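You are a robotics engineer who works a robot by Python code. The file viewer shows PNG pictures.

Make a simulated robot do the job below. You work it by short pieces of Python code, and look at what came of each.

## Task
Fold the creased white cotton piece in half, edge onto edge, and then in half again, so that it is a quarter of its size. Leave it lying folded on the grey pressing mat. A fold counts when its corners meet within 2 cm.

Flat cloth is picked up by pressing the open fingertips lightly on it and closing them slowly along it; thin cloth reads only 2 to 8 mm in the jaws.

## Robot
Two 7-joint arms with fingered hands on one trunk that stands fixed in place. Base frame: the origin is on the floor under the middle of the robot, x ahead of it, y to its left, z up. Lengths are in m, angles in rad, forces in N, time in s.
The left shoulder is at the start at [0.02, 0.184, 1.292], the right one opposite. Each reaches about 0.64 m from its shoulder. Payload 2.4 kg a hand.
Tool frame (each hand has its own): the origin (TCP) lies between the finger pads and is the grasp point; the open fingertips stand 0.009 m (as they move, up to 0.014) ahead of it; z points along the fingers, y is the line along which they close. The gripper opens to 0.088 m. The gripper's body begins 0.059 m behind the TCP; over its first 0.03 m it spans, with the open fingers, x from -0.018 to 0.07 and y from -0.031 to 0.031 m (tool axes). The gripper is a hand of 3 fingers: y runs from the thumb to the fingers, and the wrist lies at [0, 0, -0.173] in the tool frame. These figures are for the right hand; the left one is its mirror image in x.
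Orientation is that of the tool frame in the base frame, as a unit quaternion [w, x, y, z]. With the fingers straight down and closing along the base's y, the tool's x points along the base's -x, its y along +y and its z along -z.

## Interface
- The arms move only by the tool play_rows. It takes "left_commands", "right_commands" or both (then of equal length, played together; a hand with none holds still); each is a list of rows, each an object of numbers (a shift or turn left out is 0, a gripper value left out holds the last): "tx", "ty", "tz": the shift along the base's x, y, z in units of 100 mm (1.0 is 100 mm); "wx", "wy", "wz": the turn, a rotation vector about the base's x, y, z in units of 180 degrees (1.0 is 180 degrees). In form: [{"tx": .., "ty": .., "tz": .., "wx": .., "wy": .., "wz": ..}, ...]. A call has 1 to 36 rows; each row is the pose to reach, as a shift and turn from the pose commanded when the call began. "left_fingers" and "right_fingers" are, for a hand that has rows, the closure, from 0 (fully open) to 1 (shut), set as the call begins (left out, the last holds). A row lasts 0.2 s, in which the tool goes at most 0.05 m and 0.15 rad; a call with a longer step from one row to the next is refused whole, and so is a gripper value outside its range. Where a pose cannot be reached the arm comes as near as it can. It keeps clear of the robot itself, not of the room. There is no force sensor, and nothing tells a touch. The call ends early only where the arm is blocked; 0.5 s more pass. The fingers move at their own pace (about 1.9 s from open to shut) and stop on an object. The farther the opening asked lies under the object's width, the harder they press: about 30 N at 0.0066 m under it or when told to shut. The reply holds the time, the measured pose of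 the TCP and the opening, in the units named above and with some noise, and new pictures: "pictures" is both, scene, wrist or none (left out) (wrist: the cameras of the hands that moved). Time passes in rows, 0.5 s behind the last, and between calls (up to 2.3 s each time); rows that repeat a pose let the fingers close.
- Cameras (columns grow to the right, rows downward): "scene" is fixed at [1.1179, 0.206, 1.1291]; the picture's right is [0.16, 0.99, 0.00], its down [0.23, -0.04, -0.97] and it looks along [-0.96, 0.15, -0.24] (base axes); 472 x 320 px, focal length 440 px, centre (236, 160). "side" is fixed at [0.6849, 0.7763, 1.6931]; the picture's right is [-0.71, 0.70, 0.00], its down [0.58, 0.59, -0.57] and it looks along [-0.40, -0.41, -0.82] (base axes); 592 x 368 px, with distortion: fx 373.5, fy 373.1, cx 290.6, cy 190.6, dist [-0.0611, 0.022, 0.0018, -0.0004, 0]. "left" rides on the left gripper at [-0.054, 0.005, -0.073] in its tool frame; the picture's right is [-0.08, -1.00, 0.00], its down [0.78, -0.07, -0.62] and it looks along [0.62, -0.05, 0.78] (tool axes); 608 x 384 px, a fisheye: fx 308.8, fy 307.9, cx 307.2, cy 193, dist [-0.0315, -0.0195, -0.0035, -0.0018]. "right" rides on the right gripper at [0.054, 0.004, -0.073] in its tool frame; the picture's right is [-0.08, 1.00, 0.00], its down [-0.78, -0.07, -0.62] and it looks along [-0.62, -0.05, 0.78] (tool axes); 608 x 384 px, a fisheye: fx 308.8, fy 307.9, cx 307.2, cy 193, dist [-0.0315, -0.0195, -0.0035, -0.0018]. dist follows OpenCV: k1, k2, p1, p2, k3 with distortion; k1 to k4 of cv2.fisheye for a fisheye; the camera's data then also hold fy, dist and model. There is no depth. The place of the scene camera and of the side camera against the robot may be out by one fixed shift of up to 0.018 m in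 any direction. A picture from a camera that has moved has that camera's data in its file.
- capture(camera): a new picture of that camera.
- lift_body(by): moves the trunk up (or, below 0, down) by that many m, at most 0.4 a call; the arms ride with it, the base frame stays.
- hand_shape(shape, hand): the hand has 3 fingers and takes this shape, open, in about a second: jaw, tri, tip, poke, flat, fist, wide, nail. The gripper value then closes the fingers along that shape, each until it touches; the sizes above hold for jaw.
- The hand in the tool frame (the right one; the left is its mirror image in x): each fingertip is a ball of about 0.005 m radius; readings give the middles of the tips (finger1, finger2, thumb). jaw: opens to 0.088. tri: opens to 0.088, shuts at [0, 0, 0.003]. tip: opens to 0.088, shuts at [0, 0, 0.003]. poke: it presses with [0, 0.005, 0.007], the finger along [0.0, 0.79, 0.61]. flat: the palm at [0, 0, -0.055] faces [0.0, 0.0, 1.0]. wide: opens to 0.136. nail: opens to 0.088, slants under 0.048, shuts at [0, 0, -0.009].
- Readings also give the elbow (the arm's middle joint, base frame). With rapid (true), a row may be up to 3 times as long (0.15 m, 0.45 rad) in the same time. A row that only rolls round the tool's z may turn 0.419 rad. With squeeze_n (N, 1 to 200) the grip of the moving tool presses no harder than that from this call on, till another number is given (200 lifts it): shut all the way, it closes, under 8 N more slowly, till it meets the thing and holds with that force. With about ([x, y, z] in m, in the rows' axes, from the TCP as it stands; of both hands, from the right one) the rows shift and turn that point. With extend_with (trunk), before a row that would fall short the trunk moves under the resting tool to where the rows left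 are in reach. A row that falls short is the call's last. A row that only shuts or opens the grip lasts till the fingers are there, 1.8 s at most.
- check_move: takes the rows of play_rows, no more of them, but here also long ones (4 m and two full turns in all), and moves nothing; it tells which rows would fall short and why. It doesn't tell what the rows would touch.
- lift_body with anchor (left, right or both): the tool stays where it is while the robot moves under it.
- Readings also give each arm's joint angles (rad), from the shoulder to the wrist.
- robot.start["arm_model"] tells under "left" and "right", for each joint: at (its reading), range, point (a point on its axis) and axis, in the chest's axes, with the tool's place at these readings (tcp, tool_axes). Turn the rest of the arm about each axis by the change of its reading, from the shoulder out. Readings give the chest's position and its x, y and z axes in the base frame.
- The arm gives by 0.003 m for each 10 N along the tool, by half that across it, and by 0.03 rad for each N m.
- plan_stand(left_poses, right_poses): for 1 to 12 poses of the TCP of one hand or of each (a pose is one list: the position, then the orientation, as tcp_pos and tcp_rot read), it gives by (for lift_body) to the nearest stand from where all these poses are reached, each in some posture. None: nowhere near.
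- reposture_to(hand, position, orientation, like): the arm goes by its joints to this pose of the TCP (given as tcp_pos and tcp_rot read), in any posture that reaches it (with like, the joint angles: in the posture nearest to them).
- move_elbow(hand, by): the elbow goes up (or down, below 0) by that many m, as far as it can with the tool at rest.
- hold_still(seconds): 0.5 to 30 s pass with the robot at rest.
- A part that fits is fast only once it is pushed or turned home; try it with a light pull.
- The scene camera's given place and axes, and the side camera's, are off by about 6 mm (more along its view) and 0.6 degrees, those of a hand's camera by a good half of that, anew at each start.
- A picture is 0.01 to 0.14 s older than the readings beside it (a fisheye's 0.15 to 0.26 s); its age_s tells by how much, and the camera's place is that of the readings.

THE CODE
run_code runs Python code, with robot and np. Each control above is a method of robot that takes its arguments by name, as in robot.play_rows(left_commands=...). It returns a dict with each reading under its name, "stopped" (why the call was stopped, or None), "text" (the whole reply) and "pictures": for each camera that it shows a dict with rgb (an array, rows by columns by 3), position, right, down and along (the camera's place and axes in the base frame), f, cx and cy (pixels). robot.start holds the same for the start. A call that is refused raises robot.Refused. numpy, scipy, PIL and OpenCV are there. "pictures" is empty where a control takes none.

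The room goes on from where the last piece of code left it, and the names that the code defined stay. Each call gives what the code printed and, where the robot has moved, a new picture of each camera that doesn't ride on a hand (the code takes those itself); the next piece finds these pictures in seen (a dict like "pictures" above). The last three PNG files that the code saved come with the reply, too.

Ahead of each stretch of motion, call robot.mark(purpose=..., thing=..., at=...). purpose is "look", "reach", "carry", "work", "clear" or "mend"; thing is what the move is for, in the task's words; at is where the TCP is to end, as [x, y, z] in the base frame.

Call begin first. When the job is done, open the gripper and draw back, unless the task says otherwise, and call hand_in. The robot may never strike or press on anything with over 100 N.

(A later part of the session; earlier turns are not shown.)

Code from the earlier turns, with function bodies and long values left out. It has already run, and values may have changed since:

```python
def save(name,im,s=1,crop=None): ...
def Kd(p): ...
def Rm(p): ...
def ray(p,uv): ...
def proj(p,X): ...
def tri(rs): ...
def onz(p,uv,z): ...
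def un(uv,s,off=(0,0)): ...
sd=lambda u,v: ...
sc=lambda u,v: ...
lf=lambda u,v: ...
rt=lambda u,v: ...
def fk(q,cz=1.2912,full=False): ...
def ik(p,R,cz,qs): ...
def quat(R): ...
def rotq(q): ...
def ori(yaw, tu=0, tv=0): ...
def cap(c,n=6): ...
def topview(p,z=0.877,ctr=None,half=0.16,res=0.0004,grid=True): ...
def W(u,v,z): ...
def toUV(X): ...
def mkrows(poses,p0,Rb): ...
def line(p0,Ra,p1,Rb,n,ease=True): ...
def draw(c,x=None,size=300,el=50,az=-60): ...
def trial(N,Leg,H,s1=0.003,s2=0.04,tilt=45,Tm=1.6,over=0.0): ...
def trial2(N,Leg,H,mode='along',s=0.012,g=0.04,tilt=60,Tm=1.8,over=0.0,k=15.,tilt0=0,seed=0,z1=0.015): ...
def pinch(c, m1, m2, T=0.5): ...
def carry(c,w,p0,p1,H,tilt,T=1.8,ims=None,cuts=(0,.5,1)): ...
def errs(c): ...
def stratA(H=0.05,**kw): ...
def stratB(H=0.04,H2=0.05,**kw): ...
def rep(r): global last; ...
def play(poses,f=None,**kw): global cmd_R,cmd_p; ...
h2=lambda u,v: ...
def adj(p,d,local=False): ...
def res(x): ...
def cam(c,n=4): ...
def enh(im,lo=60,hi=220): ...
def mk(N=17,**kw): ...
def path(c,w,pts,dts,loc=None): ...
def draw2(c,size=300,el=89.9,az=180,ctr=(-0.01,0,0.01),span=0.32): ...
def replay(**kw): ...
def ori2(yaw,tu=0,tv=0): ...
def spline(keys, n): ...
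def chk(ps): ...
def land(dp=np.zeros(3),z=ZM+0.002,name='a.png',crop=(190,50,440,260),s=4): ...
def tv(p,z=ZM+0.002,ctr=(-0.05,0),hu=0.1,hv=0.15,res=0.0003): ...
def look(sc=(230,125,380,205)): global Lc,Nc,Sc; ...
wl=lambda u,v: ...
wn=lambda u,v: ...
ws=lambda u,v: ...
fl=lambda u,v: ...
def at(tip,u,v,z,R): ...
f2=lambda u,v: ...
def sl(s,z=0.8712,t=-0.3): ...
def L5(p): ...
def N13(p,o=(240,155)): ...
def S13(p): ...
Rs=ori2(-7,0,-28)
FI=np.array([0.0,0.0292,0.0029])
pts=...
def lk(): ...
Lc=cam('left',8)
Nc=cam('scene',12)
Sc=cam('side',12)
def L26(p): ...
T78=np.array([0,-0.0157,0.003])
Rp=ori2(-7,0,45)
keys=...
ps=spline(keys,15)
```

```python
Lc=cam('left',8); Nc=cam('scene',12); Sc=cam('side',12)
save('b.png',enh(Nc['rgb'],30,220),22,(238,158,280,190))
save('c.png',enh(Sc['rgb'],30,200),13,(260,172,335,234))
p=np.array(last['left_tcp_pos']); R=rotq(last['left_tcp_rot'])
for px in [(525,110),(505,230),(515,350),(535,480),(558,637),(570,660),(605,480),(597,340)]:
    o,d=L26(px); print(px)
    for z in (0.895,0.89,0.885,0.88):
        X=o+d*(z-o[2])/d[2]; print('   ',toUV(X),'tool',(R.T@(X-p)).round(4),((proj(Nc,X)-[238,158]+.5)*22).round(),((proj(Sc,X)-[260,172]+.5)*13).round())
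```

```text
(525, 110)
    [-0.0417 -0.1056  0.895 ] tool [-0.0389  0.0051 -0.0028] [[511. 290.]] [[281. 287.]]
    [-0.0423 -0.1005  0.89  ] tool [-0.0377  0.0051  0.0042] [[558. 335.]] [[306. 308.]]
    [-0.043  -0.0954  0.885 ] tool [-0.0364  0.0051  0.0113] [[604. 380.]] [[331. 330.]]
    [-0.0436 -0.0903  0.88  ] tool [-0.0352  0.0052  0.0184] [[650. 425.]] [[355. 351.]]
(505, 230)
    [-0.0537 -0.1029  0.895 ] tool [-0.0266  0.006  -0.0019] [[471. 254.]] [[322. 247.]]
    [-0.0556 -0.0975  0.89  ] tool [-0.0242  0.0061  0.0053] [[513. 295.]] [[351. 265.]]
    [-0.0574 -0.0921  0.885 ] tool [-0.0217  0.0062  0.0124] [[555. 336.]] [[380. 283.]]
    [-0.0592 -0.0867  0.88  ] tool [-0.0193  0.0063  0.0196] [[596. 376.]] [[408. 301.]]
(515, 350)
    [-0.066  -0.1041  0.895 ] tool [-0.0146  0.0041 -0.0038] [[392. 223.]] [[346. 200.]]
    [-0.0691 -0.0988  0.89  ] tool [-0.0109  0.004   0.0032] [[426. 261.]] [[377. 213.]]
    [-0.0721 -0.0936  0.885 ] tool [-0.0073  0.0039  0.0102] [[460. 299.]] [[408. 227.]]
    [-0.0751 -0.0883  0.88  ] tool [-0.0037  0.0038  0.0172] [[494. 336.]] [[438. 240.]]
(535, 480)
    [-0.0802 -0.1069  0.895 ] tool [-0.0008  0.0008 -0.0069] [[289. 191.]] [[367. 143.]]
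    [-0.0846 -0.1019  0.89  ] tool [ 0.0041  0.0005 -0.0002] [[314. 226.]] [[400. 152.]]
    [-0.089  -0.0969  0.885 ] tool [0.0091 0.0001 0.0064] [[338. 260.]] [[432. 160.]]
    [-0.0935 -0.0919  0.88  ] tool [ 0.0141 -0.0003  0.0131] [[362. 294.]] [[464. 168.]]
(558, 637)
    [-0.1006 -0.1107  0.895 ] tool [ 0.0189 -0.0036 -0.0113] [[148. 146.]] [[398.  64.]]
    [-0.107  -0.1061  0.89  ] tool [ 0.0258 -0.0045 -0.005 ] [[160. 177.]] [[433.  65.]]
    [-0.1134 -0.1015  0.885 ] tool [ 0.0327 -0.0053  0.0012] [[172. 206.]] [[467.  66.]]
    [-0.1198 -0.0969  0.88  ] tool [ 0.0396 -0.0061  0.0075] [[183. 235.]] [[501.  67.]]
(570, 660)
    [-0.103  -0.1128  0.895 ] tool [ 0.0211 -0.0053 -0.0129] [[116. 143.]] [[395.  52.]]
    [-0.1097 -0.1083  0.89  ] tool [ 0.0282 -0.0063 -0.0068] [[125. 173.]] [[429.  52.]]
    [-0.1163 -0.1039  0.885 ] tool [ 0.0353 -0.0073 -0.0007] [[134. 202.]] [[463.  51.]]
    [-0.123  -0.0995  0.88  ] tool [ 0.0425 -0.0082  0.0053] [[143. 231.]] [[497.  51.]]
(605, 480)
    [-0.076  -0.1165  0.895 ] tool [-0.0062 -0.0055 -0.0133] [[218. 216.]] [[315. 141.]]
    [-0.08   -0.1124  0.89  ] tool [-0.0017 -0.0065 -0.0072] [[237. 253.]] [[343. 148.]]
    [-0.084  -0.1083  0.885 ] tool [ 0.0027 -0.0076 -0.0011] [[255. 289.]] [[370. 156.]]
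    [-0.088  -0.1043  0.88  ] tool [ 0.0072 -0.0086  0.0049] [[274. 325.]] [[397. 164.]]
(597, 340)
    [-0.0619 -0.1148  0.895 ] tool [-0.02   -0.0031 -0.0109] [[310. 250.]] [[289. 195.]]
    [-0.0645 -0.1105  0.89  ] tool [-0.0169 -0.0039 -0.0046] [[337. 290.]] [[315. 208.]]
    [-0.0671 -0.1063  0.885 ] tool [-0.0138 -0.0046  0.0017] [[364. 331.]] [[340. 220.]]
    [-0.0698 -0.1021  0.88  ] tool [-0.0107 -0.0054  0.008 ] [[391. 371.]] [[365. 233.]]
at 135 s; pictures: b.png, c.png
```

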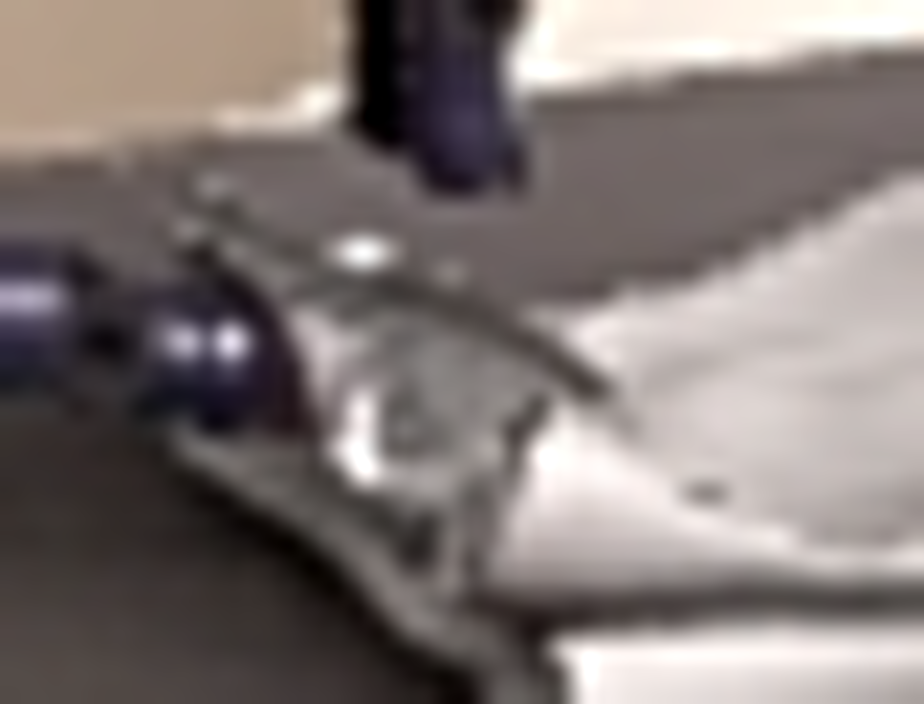

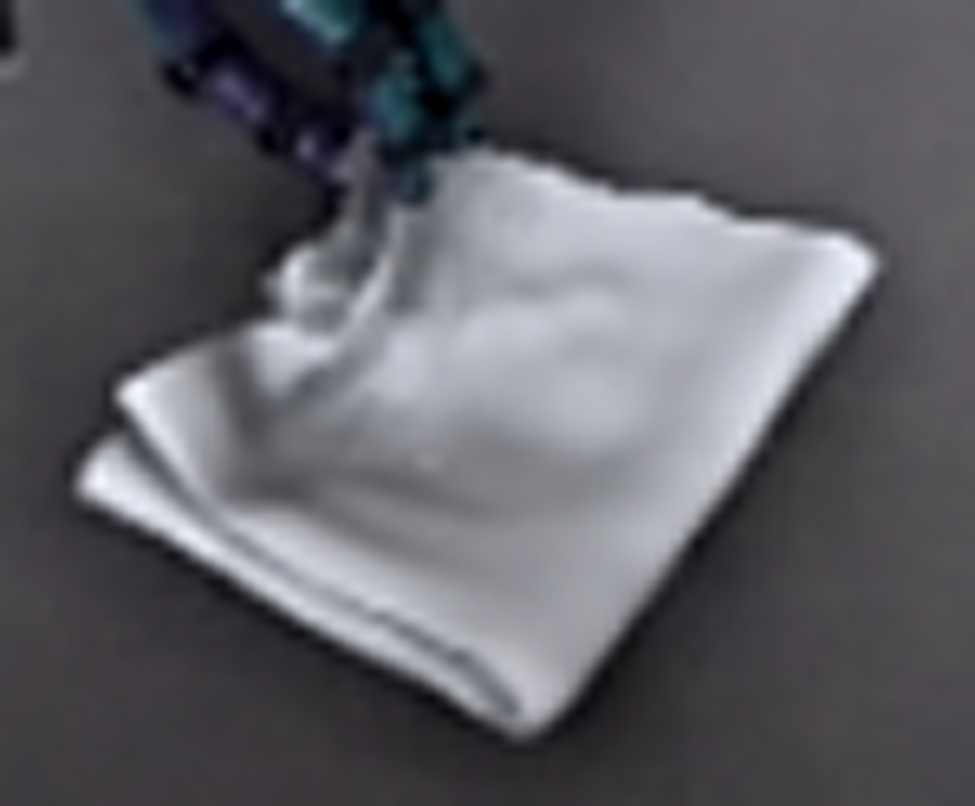

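```python
TT=np.array([0.0005,-0.0146,0.003])
th=(-0.083,-0.1115,0.8765)
play([at(TT,*th,ori2(-7,0,a)) for a in (38,30,22,16,13)])
Lc=cam('left',4); Nc=cam('scene',6)
save('a.png',enh(Lc['rgb'],50,220),2.6,(100,0,500,320))
save('b.png',enh(Nc['rgb'],30,220),22,(238,158,280,190))
```

```text
t 136.8 stop None uvz [-0.0817 -0.0973  0.8836] err mm [-1.   0.6  0.9] rot err [ 0.003 -0.003  0.001] open 0.019
 tips tool [[-0.0078, 0.0146, 0.0028], [0.0079, 0.0152, 0.0026], [0.0006, -0.0146, 0.0031]] tips uvz [[-0.0721, -0.0835, 0.8842], [-0.0877, -0.081, 0.8845], [-0.0839, -0.1106, 0.8773]]
 q [1.998, 1.288, 0.764, 1.845, 1.396, 1.311, -0.813] elbow [0.1034, 0.4101, 1.1398] chest [0.0015, 0.001, 1.1224]
at 137 s; pictures: scene, side, a.png, b.png
```

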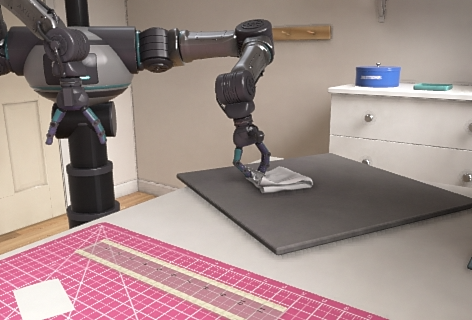

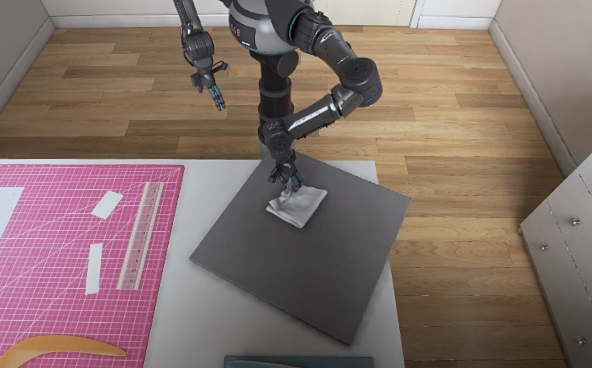

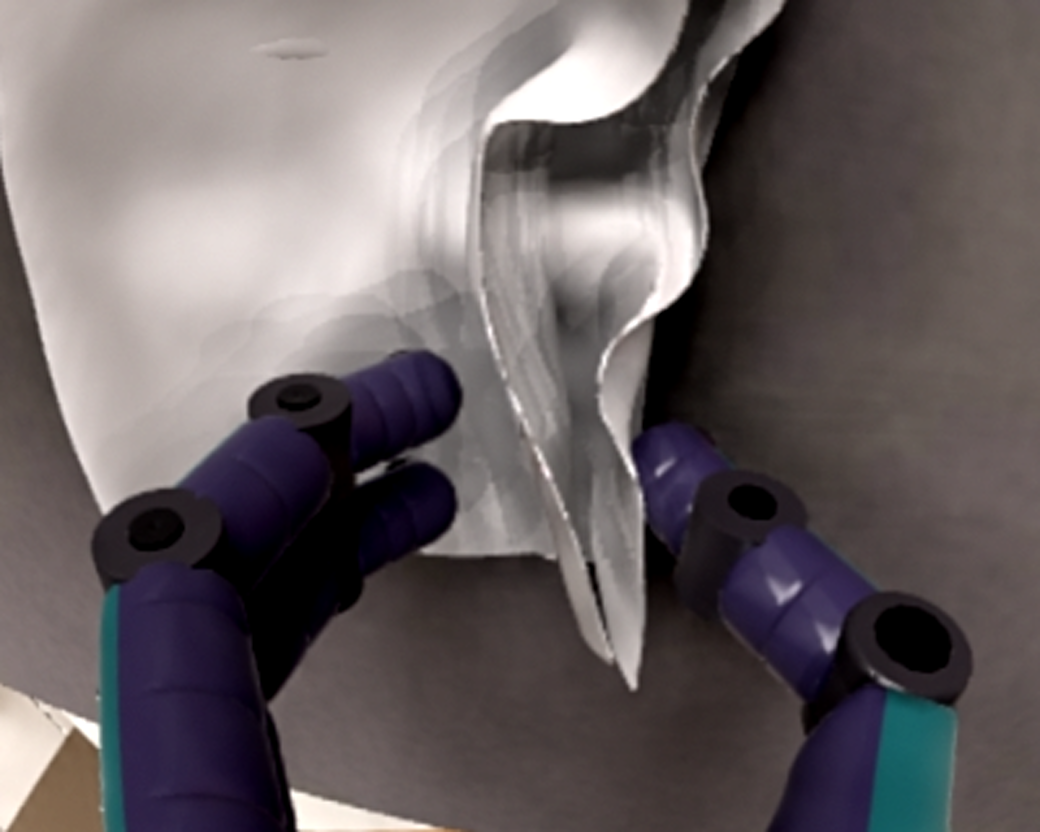

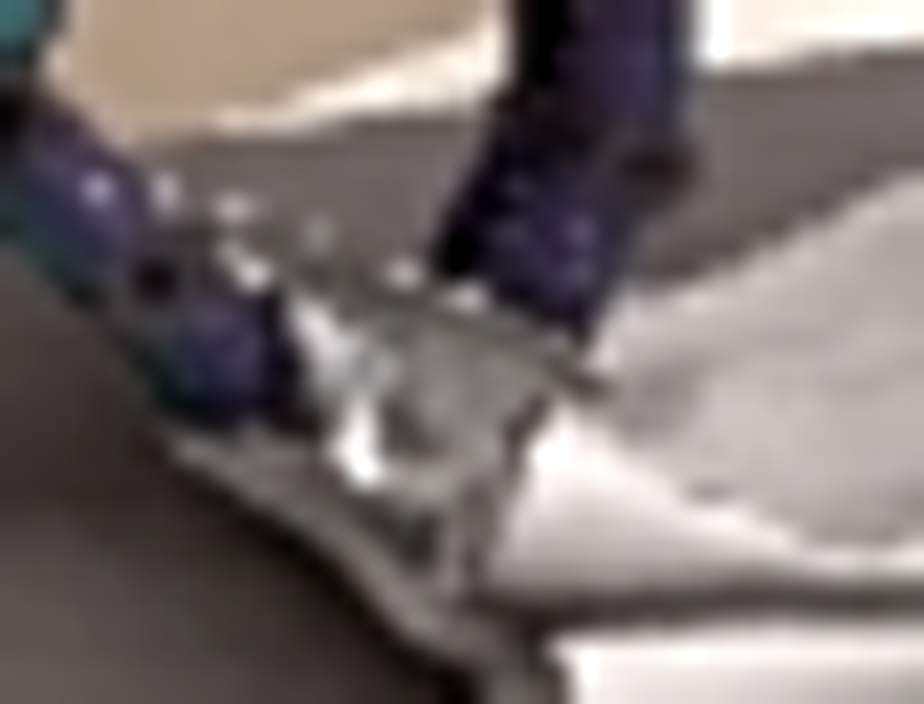

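```python
ps=[at(np.array([0,y,0.003]),-0.083,-0.111,0.8765,ori2(-7,0,a)) for y,a in ((-0.0105,15),(-0.0065,21),(-0.005,29),(-0.005,36))]
play(ps,f=1.0)
Lc=cam('left',4); Nc=cam('scene',6); Sc=cam('side',8)
save('a.png',enh(Lc['rgb'],50,220),2.6,(100,0,500,320))
save('b.png',enh(Nc['rgb'],30,220),13,(240,148,320,198))
save('c.png',enh(Sc['rgb'],30,200),13,(260,172,335,234))
```

```text
t 138.1 stop None uvz [-0.0836 -0.1079  0.882 ] err mm [-1.1  0.6  0.1] rot err [0.007 0.    0.001] open 0.0
 tips tool [[-0.0088, 0.0041, 0.0045], [0.0085, 0.0056, 0.0051], [0.0, -0.0038, 0.0036]] tips uvz [[-0.0742, -0.103, 0.8808], [-0.0911, -0.0994, 0.8812], [-0.0837, -0.1088, 0.8768]]
 q [1.899, 0.972, 0.693, 1.871, 1.255, 1.501, -0.452] elbow [0.166, 0.3724, 1.152] chest [0.0015, 0.001, 1.1224]
at 138 s; pictures: scene, side, a.png, b.png, c.png
```

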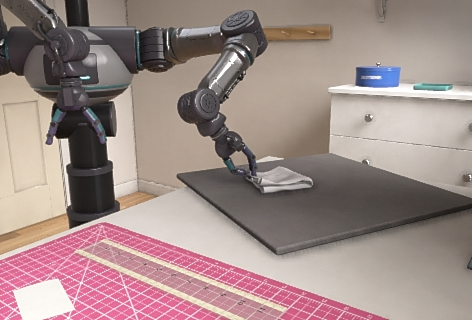

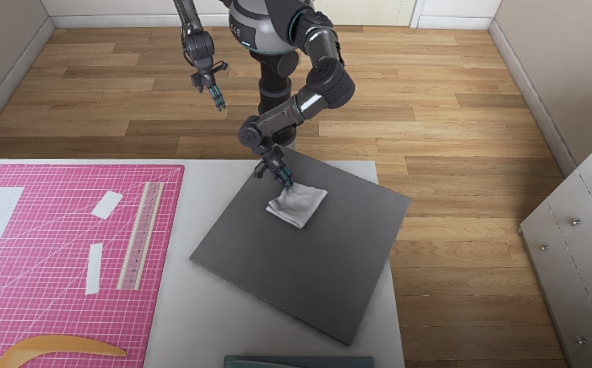

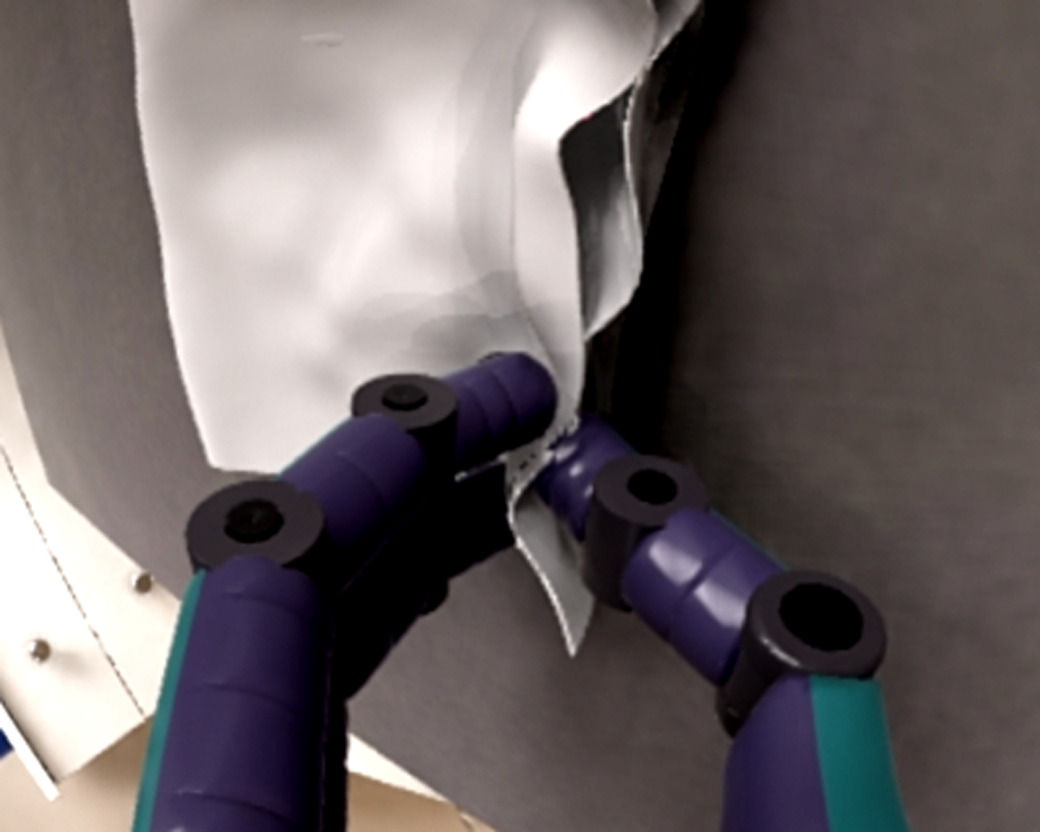

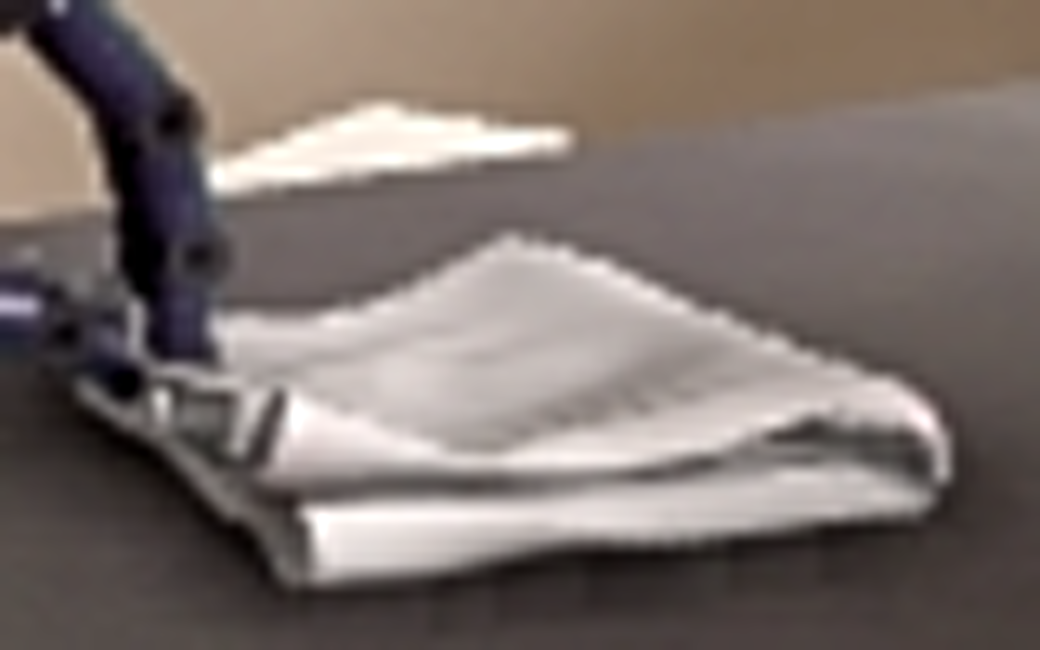

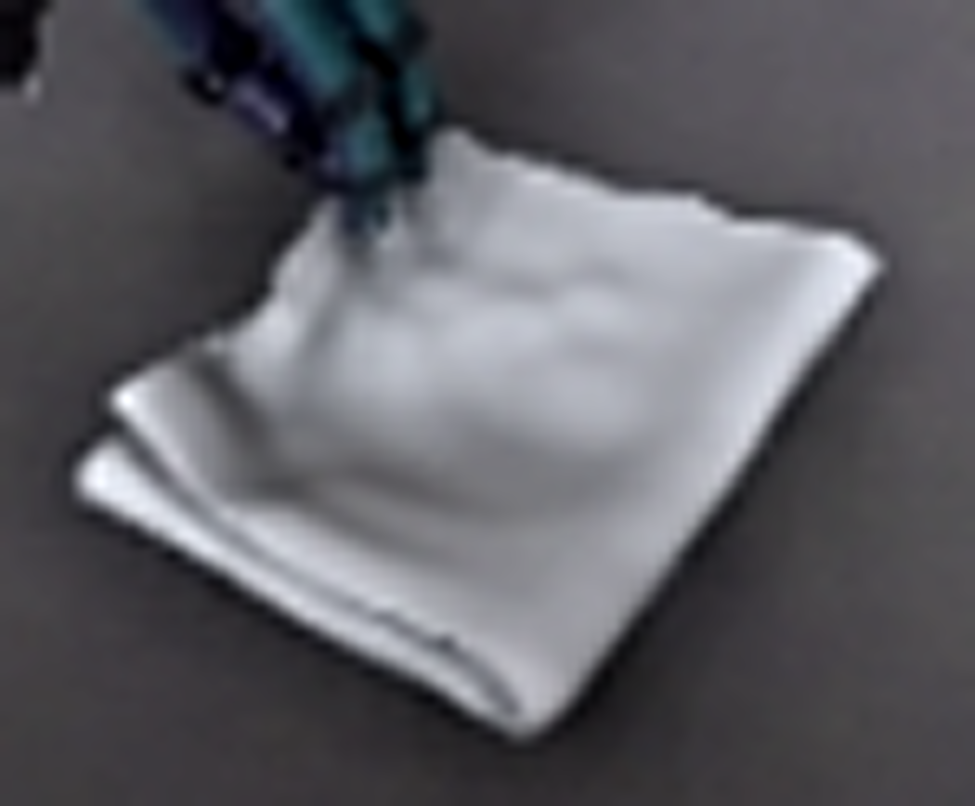

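```python
X,e=tri([S13((110,400)),N13((285,398),(240,148))]); print('FL',toUV(X),e)
TC=np.array([0,-0.004,0.0036])
robot.mark(purpose='mend',thing='white cotton piece',at=[float(x) for x in W(-0.087,-0.094,0.887)])
ps=spline([at(TC,-0.084,-0.103,0.888,ori2(-8,0,40)),at(TC,-0.086,-0.084,0.896,ori2(-9,0,48)),at(TC,-0.087,-0.086,0.889,ori2(-10,0,54)),at(TC,-0.087,-0.094,0.882,ori2(-10,0,58))],9)
if chk(ps): play(ps)
def lk3():
    global Lc,Nc,Sc
    cap('left',2); Lc=cam('left',4); Nc=cam('scene',8); Sc=cam('side',8)
    save('a.png',enh(Lc['rgb'],50,220),2.6,(100,0,500,320))
    save('b.png',enh(Nc['rgb'],30,220),13,(240,148,320,198))
    save('c.png',enh(Sc['rgb'],30,200),13,(260,172,335,234))
lk3()
```

```text
FL [-0.0056 -0.124   0.8916] [0.0009, 0.0009]
every row is in reach
left fingertips at the last pose, as now bent (base frame): [[0.289, 0.38, 0.888], [0.273, 0.379, 0.888], [0.281, 0.375, 0.882]]
t 140.5 stop None uvz [-0.0869 -0.0951  0.8875] err mm [ 0.3 -0.   0.2] rot err [ 0.     0.002 -0.007] open 0.0
 tips tool [[-0.0079, -0.0003, 0.0033], [0.0078, 0.0028, 0.0037], [-0.0003, -0.0014, 0.0029]] tips uvz [[-0.0786, -0.0939, 0.8855], [-0.0937, -0.0891, 0.8879], [-0.0863, -0.0934, 0.8848]]
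 q [1.778, 0.796, 0.634, 1.852, 1.133, 1.737, -0.295] elbow [0.1998, 0.3453, 1.1372] chest [-0.0004, 0.0001, 1.1241]
at 141 s; pictures: scene, side, a.png, b.png, c.png
```

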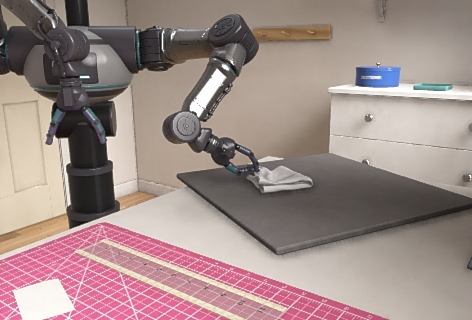

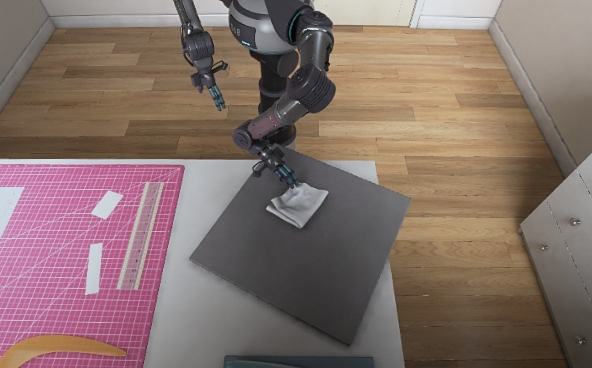

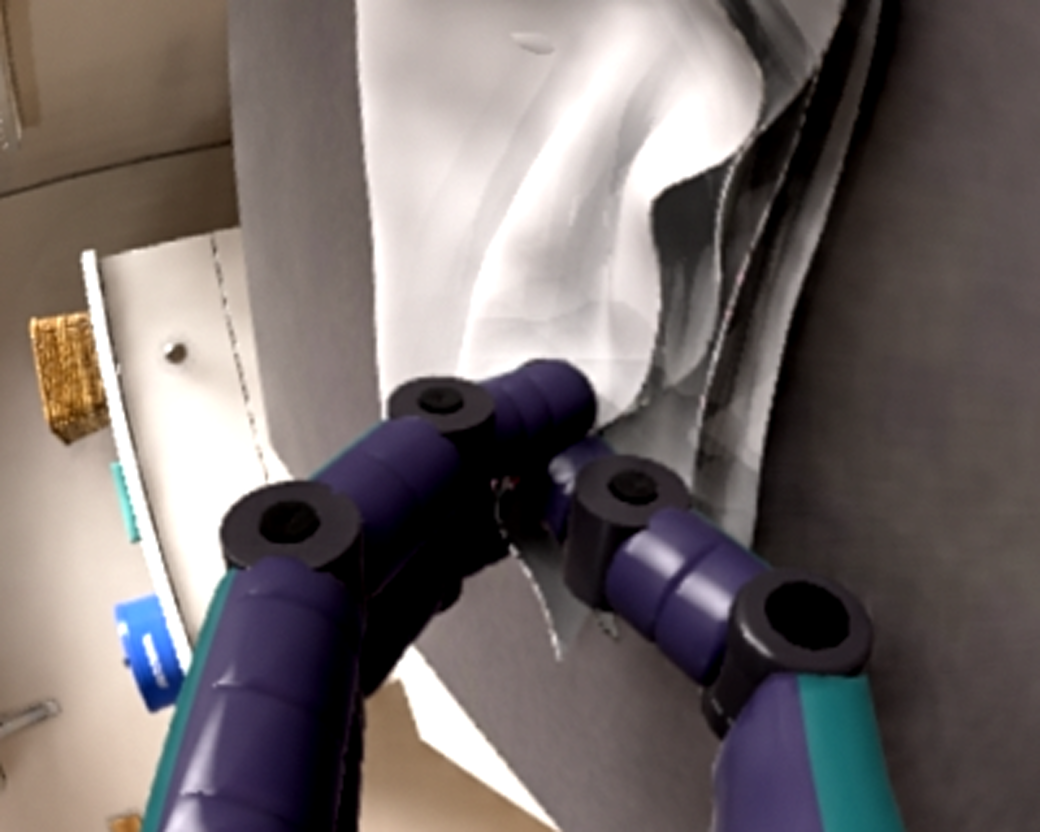

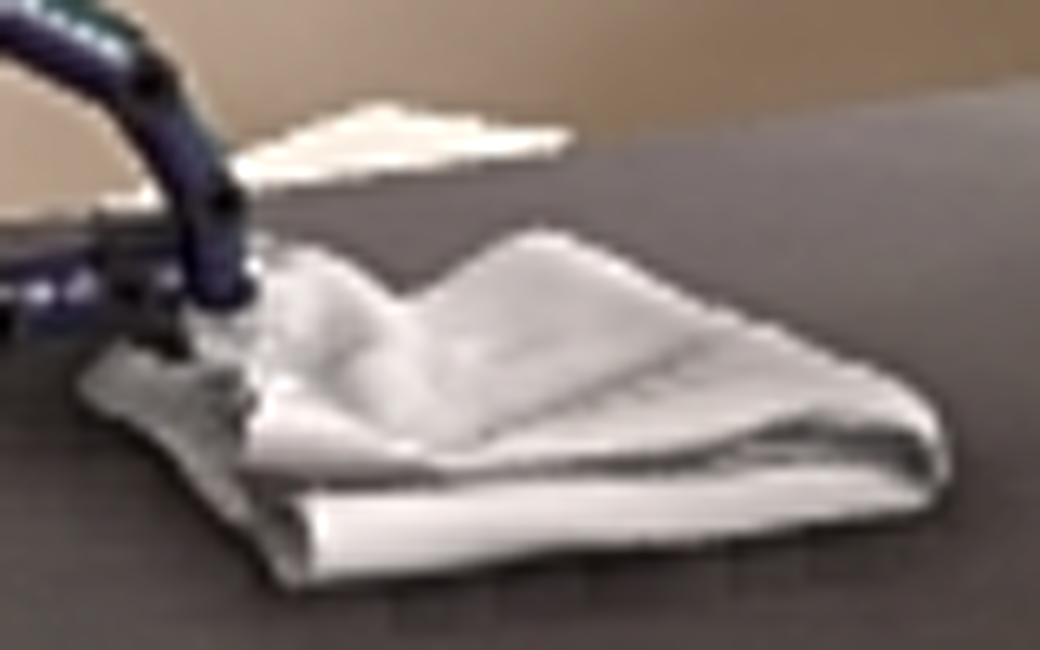

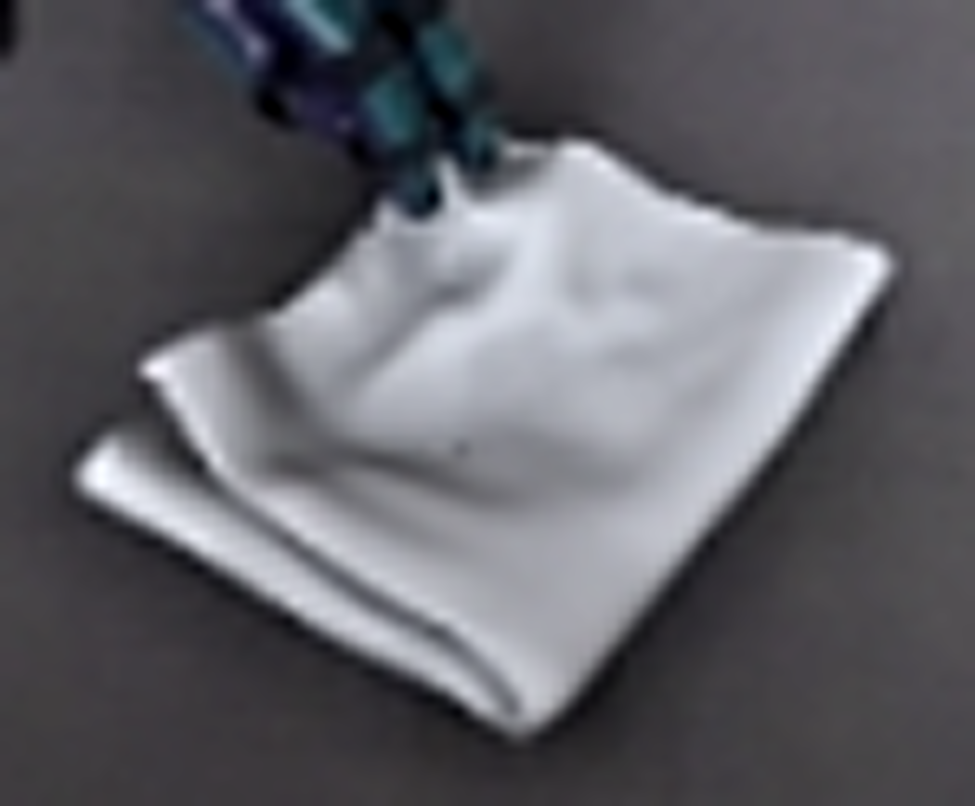

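```python
X,e=tri([S13((142,368)),N13((265,380),(240,148))]); print('FL',toUV(X),e)
X,e=tri([S13((78,480)),N13((310,545),(240,148))]); print('FR',toUV(X),e)
X,e=tri([L26((560,658)),N13((100,215),(240,148))]); print('C',toUV(X),e)
X,e=tri([L26((615,637)),N13((125,345),(240,148))]); print('D?',toUV(X),e)
X,e=tri([S13((580,143)),N13((310,243),(240,148))]); print('arch',toUV(X),e)
for px in [(880,20),(830,200),(775,380),(755,530)]: print('L1',toUV(onz(Lc,un(px,2.6,(100,0)),0.8635)))
for px in [(838,30),(770,210),(715,350),(695,450)]: print('L2',[toUV(onz(Lc,un(px,2.6,(100,0)),z)) for z in (0.866,0.87,0.874)])
save('a.png',enh(Lc['rgb'],20,160),7,(270,150,400,270))
save('b.png',enh(Nc['rgb'],30,220),22,(238,158,280,196))
```

```text
FL [-0.0148 -0.1221  0.8916] [0.0008, 0.0008]
FR [ 0.0045 -0.1264  0.8734] [0.0001, 0.0001]
C [-0.111  -0.0999  0.8893] [0.0025, 0.0025]
D? [-0.1338 -0.081   0.8617] [0.0005, 0.0005]
arch [-0.1018 -0.0684  0.887 ] [0.0038, 0.0038]
L1 [-0.0362 -0.119   0.8635]
L1 [-0.0556 -0.1139  0.8635]
L1 [-0.0772 -0.1087  0.8635]
L1 [-0.0969 -0.1088  0.8635]
L2 [array([-0.0379, -0.1158,  0.866 ]), array([-0.0384, -0.1188,  0.87  ]), array([-0.0389, -0.1218,  0.874 ])]
L2 [array([-0.0577, -0.108 ,  0.866 ]), array([-0.057 , -0.1115,  0.87  ]), array([-0.0562, -0.115 ,  0.874 ])]
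L2 [array([-0.0755, -0.1013,  0.866 ]), array([-0.0736, -0.1052,  0.87  ]), array([-0.0717, -0.1091,  0.874 ])]
L2 [array([-0.0893, -0.0993,  0.866 ]), array([-0.0865, -0.1034,  0.87  ]), array([-0.0838, -0.1074,  0.874 ])]
at 141 s; pictures: a.png, b.png
```

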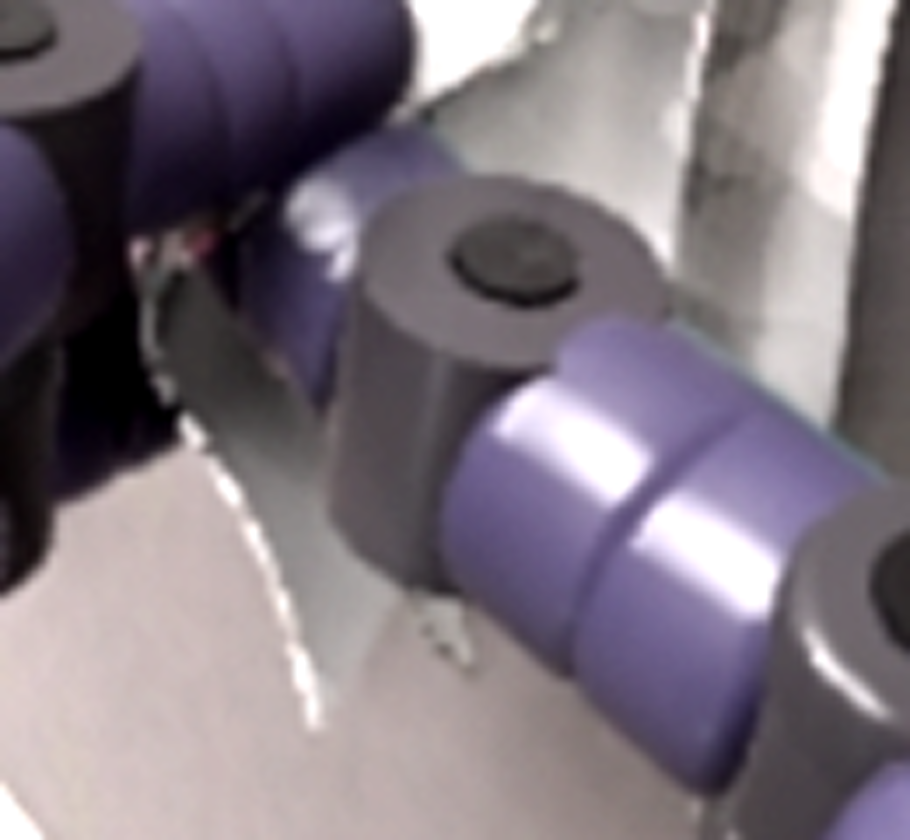

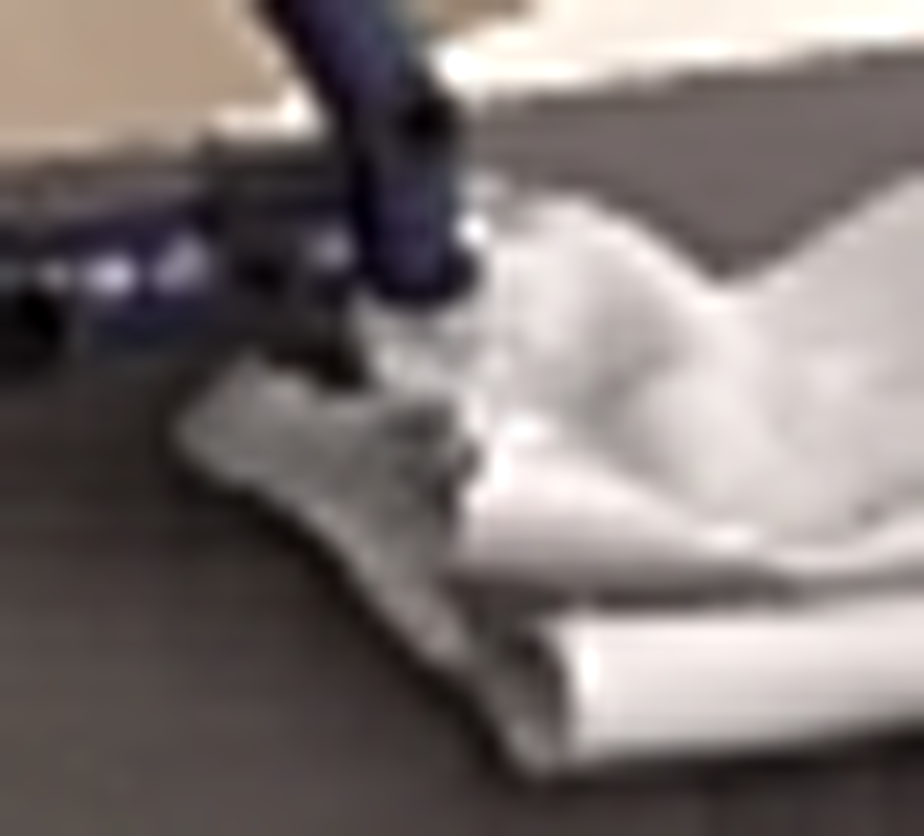

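```python
Rr=ori2(-8,0,58)
pf=W(-0.0785,-0.093,0.8865)
play([(W(-0.083,-0.094,0.888),ori2(-9,0,58)),(W(-0.079,-0.093,0.888),Rr),(pf,Rr)])
robot.mark(purpose='clear',thing='white cotton piece',at=[float(x) for x in W(-0.08,-0.13,0.91)])
play([(pf+[0,0,0.002],Rr)],f=0.82)
ps=spline([(W(-0.080,-0.108,0.889),Rr),(W(-0.082,-0.127,0.893),ori2(-8,0,54)),(W(-0.08,-0.136,0.905),ori2(-8,0,45)),(W(-0.075,-0.132,0.921),ori2(-8,0,30))],8)
if chk(ps): play(ps)
lk3(); save('a.png',enh(Lc['rgb'],50,220),4,(190,0,430,240))
```

```text
t 141.8 stop None uvz [-0.0792 -0.0934  0.8868] err mm [-0.5 -0.6  0.3] rot err [ 0.007  0.001 -0.001] open 0.0
 tips tool [[-0.0079, -0.0003, 0.0033], [0.0078, 0.0028, 0.0037], [-0.0003, -0.0014, 0.0029]] tips uvz [[-0.071, -0.0919, 0.8848], [-0.0863, -0.0878, 0.8872], [-0.0786, -0.0918, 0.8841]]
 q [1.761, 0.777, 0.646, 1.775, 1.161, 1.726, -0.319] elbow [0.2021, 0.341, 1.1357] chest [-0.0004, 0.0001, 1.1241]
t 142.5 stop None uvz [-0.0787 -0.094   0.8878] err mm [ 0.1 -1.  -0.7] rot err [ 0.007  0.001 -0.001] open 0.0078
 tips tool [[-0.0071, 0.0074, 0.0029], [0.008, 0.0076, 0.0026], [0.0, -0.008, 0.0013]] tips uvz [[-0.0708, -0.0887, 0.8926], [-0.0858, -0.0867, 0.8929], [-0.0792, -0.0971, 0.8803]]
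 q [1.766, 0.777, 0.646, 1.778, 1.162, 1.728, -0.323] elbow [0.2005, 0.3408, 1.1393] chest [-0.0004, 0.0001, 1.1241]
every row is in reach
left fingertips at the last pose, as now bent (base frame): [[0.31, 0.356, 0.926], [0.295, 0.353, 0.925], [0.307, 0.33, 0.913]]
t 144.8 stop None uvz [-0.0734 -0.1311  0.9223] err mm [1.2 1.3 1.3] rot err [-0.002  0.002 -0.002] open 0.0147
 tips tool [[-0.0079, 0.0141, 0.0028], [0.008, 0.0127, 0.004], [0.0004, -0.0139, 0.0026]] tips uvz [[-0.0637, -0.1187, 0.9269], [-0.0795, -0.1171, 0.9252], [-0.0754, -0.1417, 0.9131]]
 q [1.984, 1.018, 0.817, 1.89, 1.363, 1.567, -0.565] elbow [0.159, 0.3809, 1.1637] chest [-0.0004, -0.0, 1.1241]
at 145 s; pictures: scene, side, b.png, c.png, a.png
```

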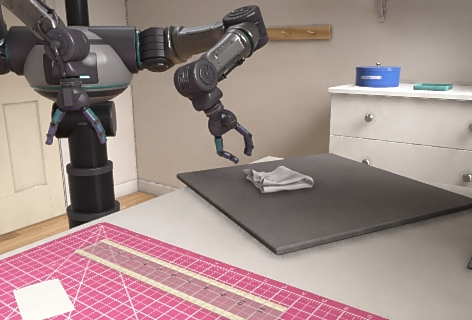

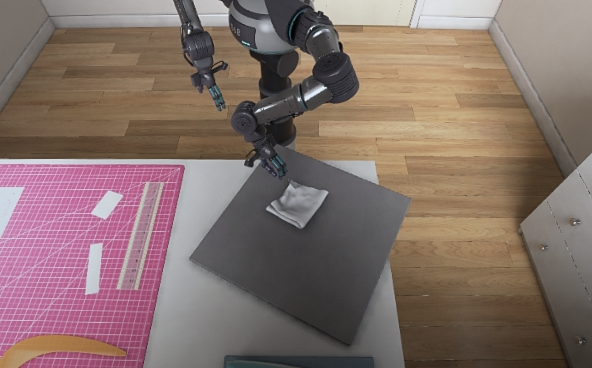

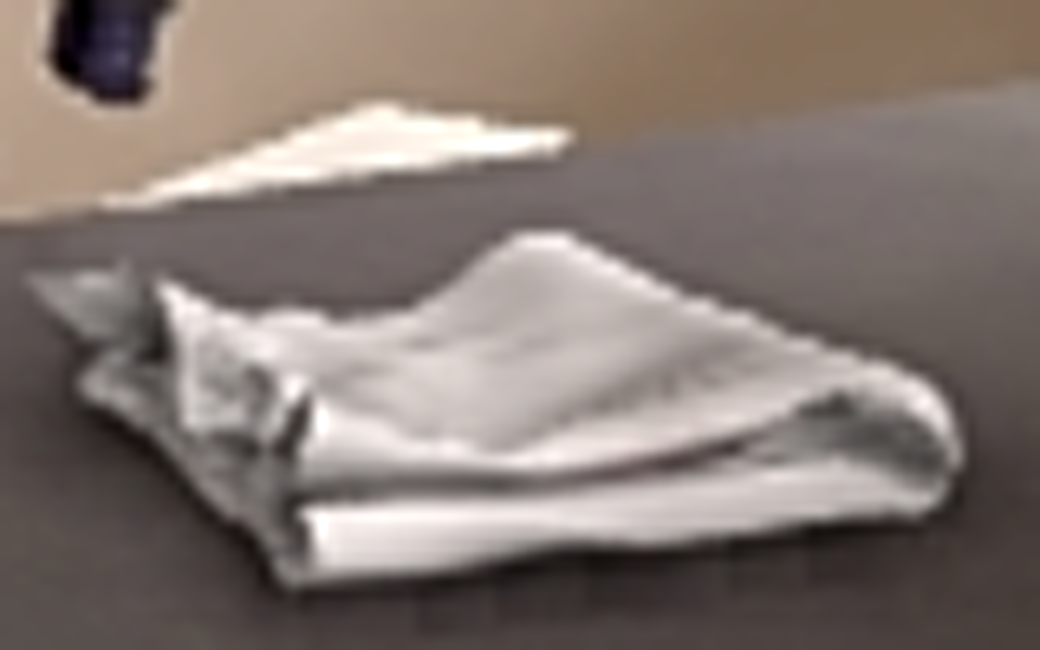

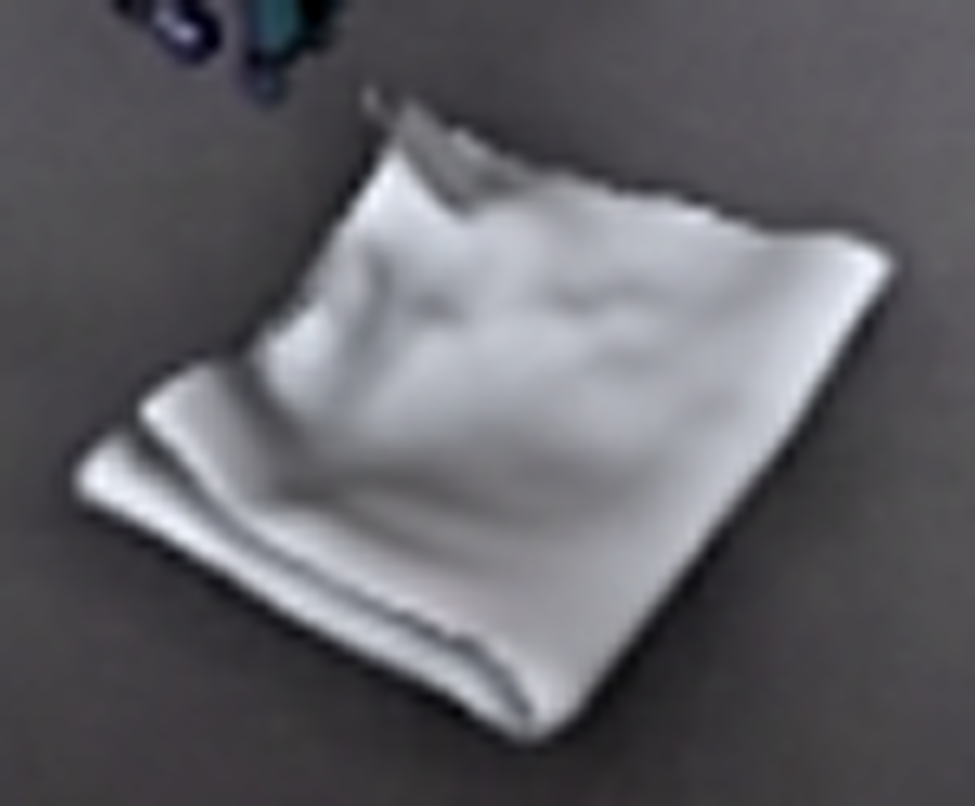

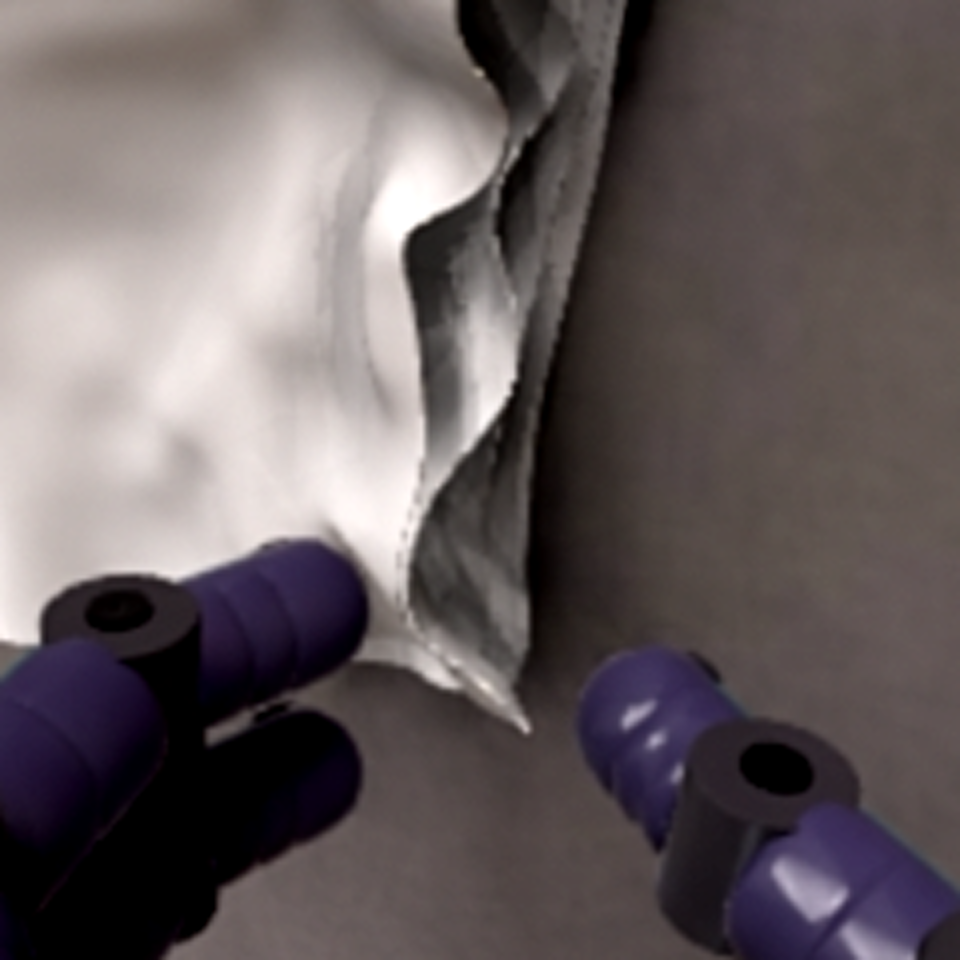

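```python
def L4(p): return ray(Lc,un(p,4,(190,0)))
def N(p): return N13(p,(240,148))
for nm,rs in dict(C=[L4((530,735)),N((22,272)),S13((370,88))],B=[L4((505,705)),S13((405,100))],B2=[N((40,280)),S13((405,100))],B3=[N((128,258)),S13((405,100))],crest=[L4((400,590)),N((162,283)),S13((397,147))],
   kink=[L4((408,235)),N((285,375))],FL=[S13((138,410)),N((320,400))],A=[L4((522,685)),N((78,392))],foldn=[S13((893,262)),N((570,235))]).items():
    X,e=tri(rs); print(nm,toUV(X),e,((proj(Lc,X)-[190,0]+.5)*4).round(),((proj(Nc,X)-[240,148]+.5)*13).round())
Lc=cam('left',10)
save('a.png',enh(Lc['rgb'],30,200),12,(270,125,350,195))
save('b.png',enh(cam('scene',16)['rgb'],30,220),24,(238,160,278,196))
save('c.png',tv(cam('side',16),z=0.88,ctr=(-0.055,-0.07),hu=0.08,hv=0.08,res=0.00018))
```

```text
C [-0.1007 -0.1175  0.8857] [0.0014, 0.0011, 0.002] [[523. 725.]] [[ 23. 279.]]
B [-0.1042 -0.111   0.8779] [0.0001, 0.0001] [[505. 706.]] [[ 49. 316.]]
B2 [-0.1031 -0.1112  0.8828] [0.0022, 0.0022] [[486. 718.]] [[ 52. 288.]]
B3 [-0.094  -0.1046  0.8904] [0.0025, 0.0025] [[398. 667.]] [[116. 249.]]
crest [-0.086  -0.1026  0.8871] [0.0007, 0.0019, 0.0013] [[395. 587.]] [[151. 280.]]
kink [-0.0475 -0.1017  0.881 ] [0.001, 0.001] [[399. 233.]] [[279. 379.]]
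FL [-0.0064 -0.1182  0.8905] [0.0005, 0.0005] [[ 480. -167.]] [[323. 402.]]
A [-0.1108 -0.1038  0.8622] [0.0012, 0.0012] [[514. 681.]] [[ 71. 394.]]
foldn [-0.1163 -0.0058  0.8745] [0.0, 0.0] [[-17. 620.]] [[570. 235.]]
at 145 s; pictures: a.png, b.png, c.png
```

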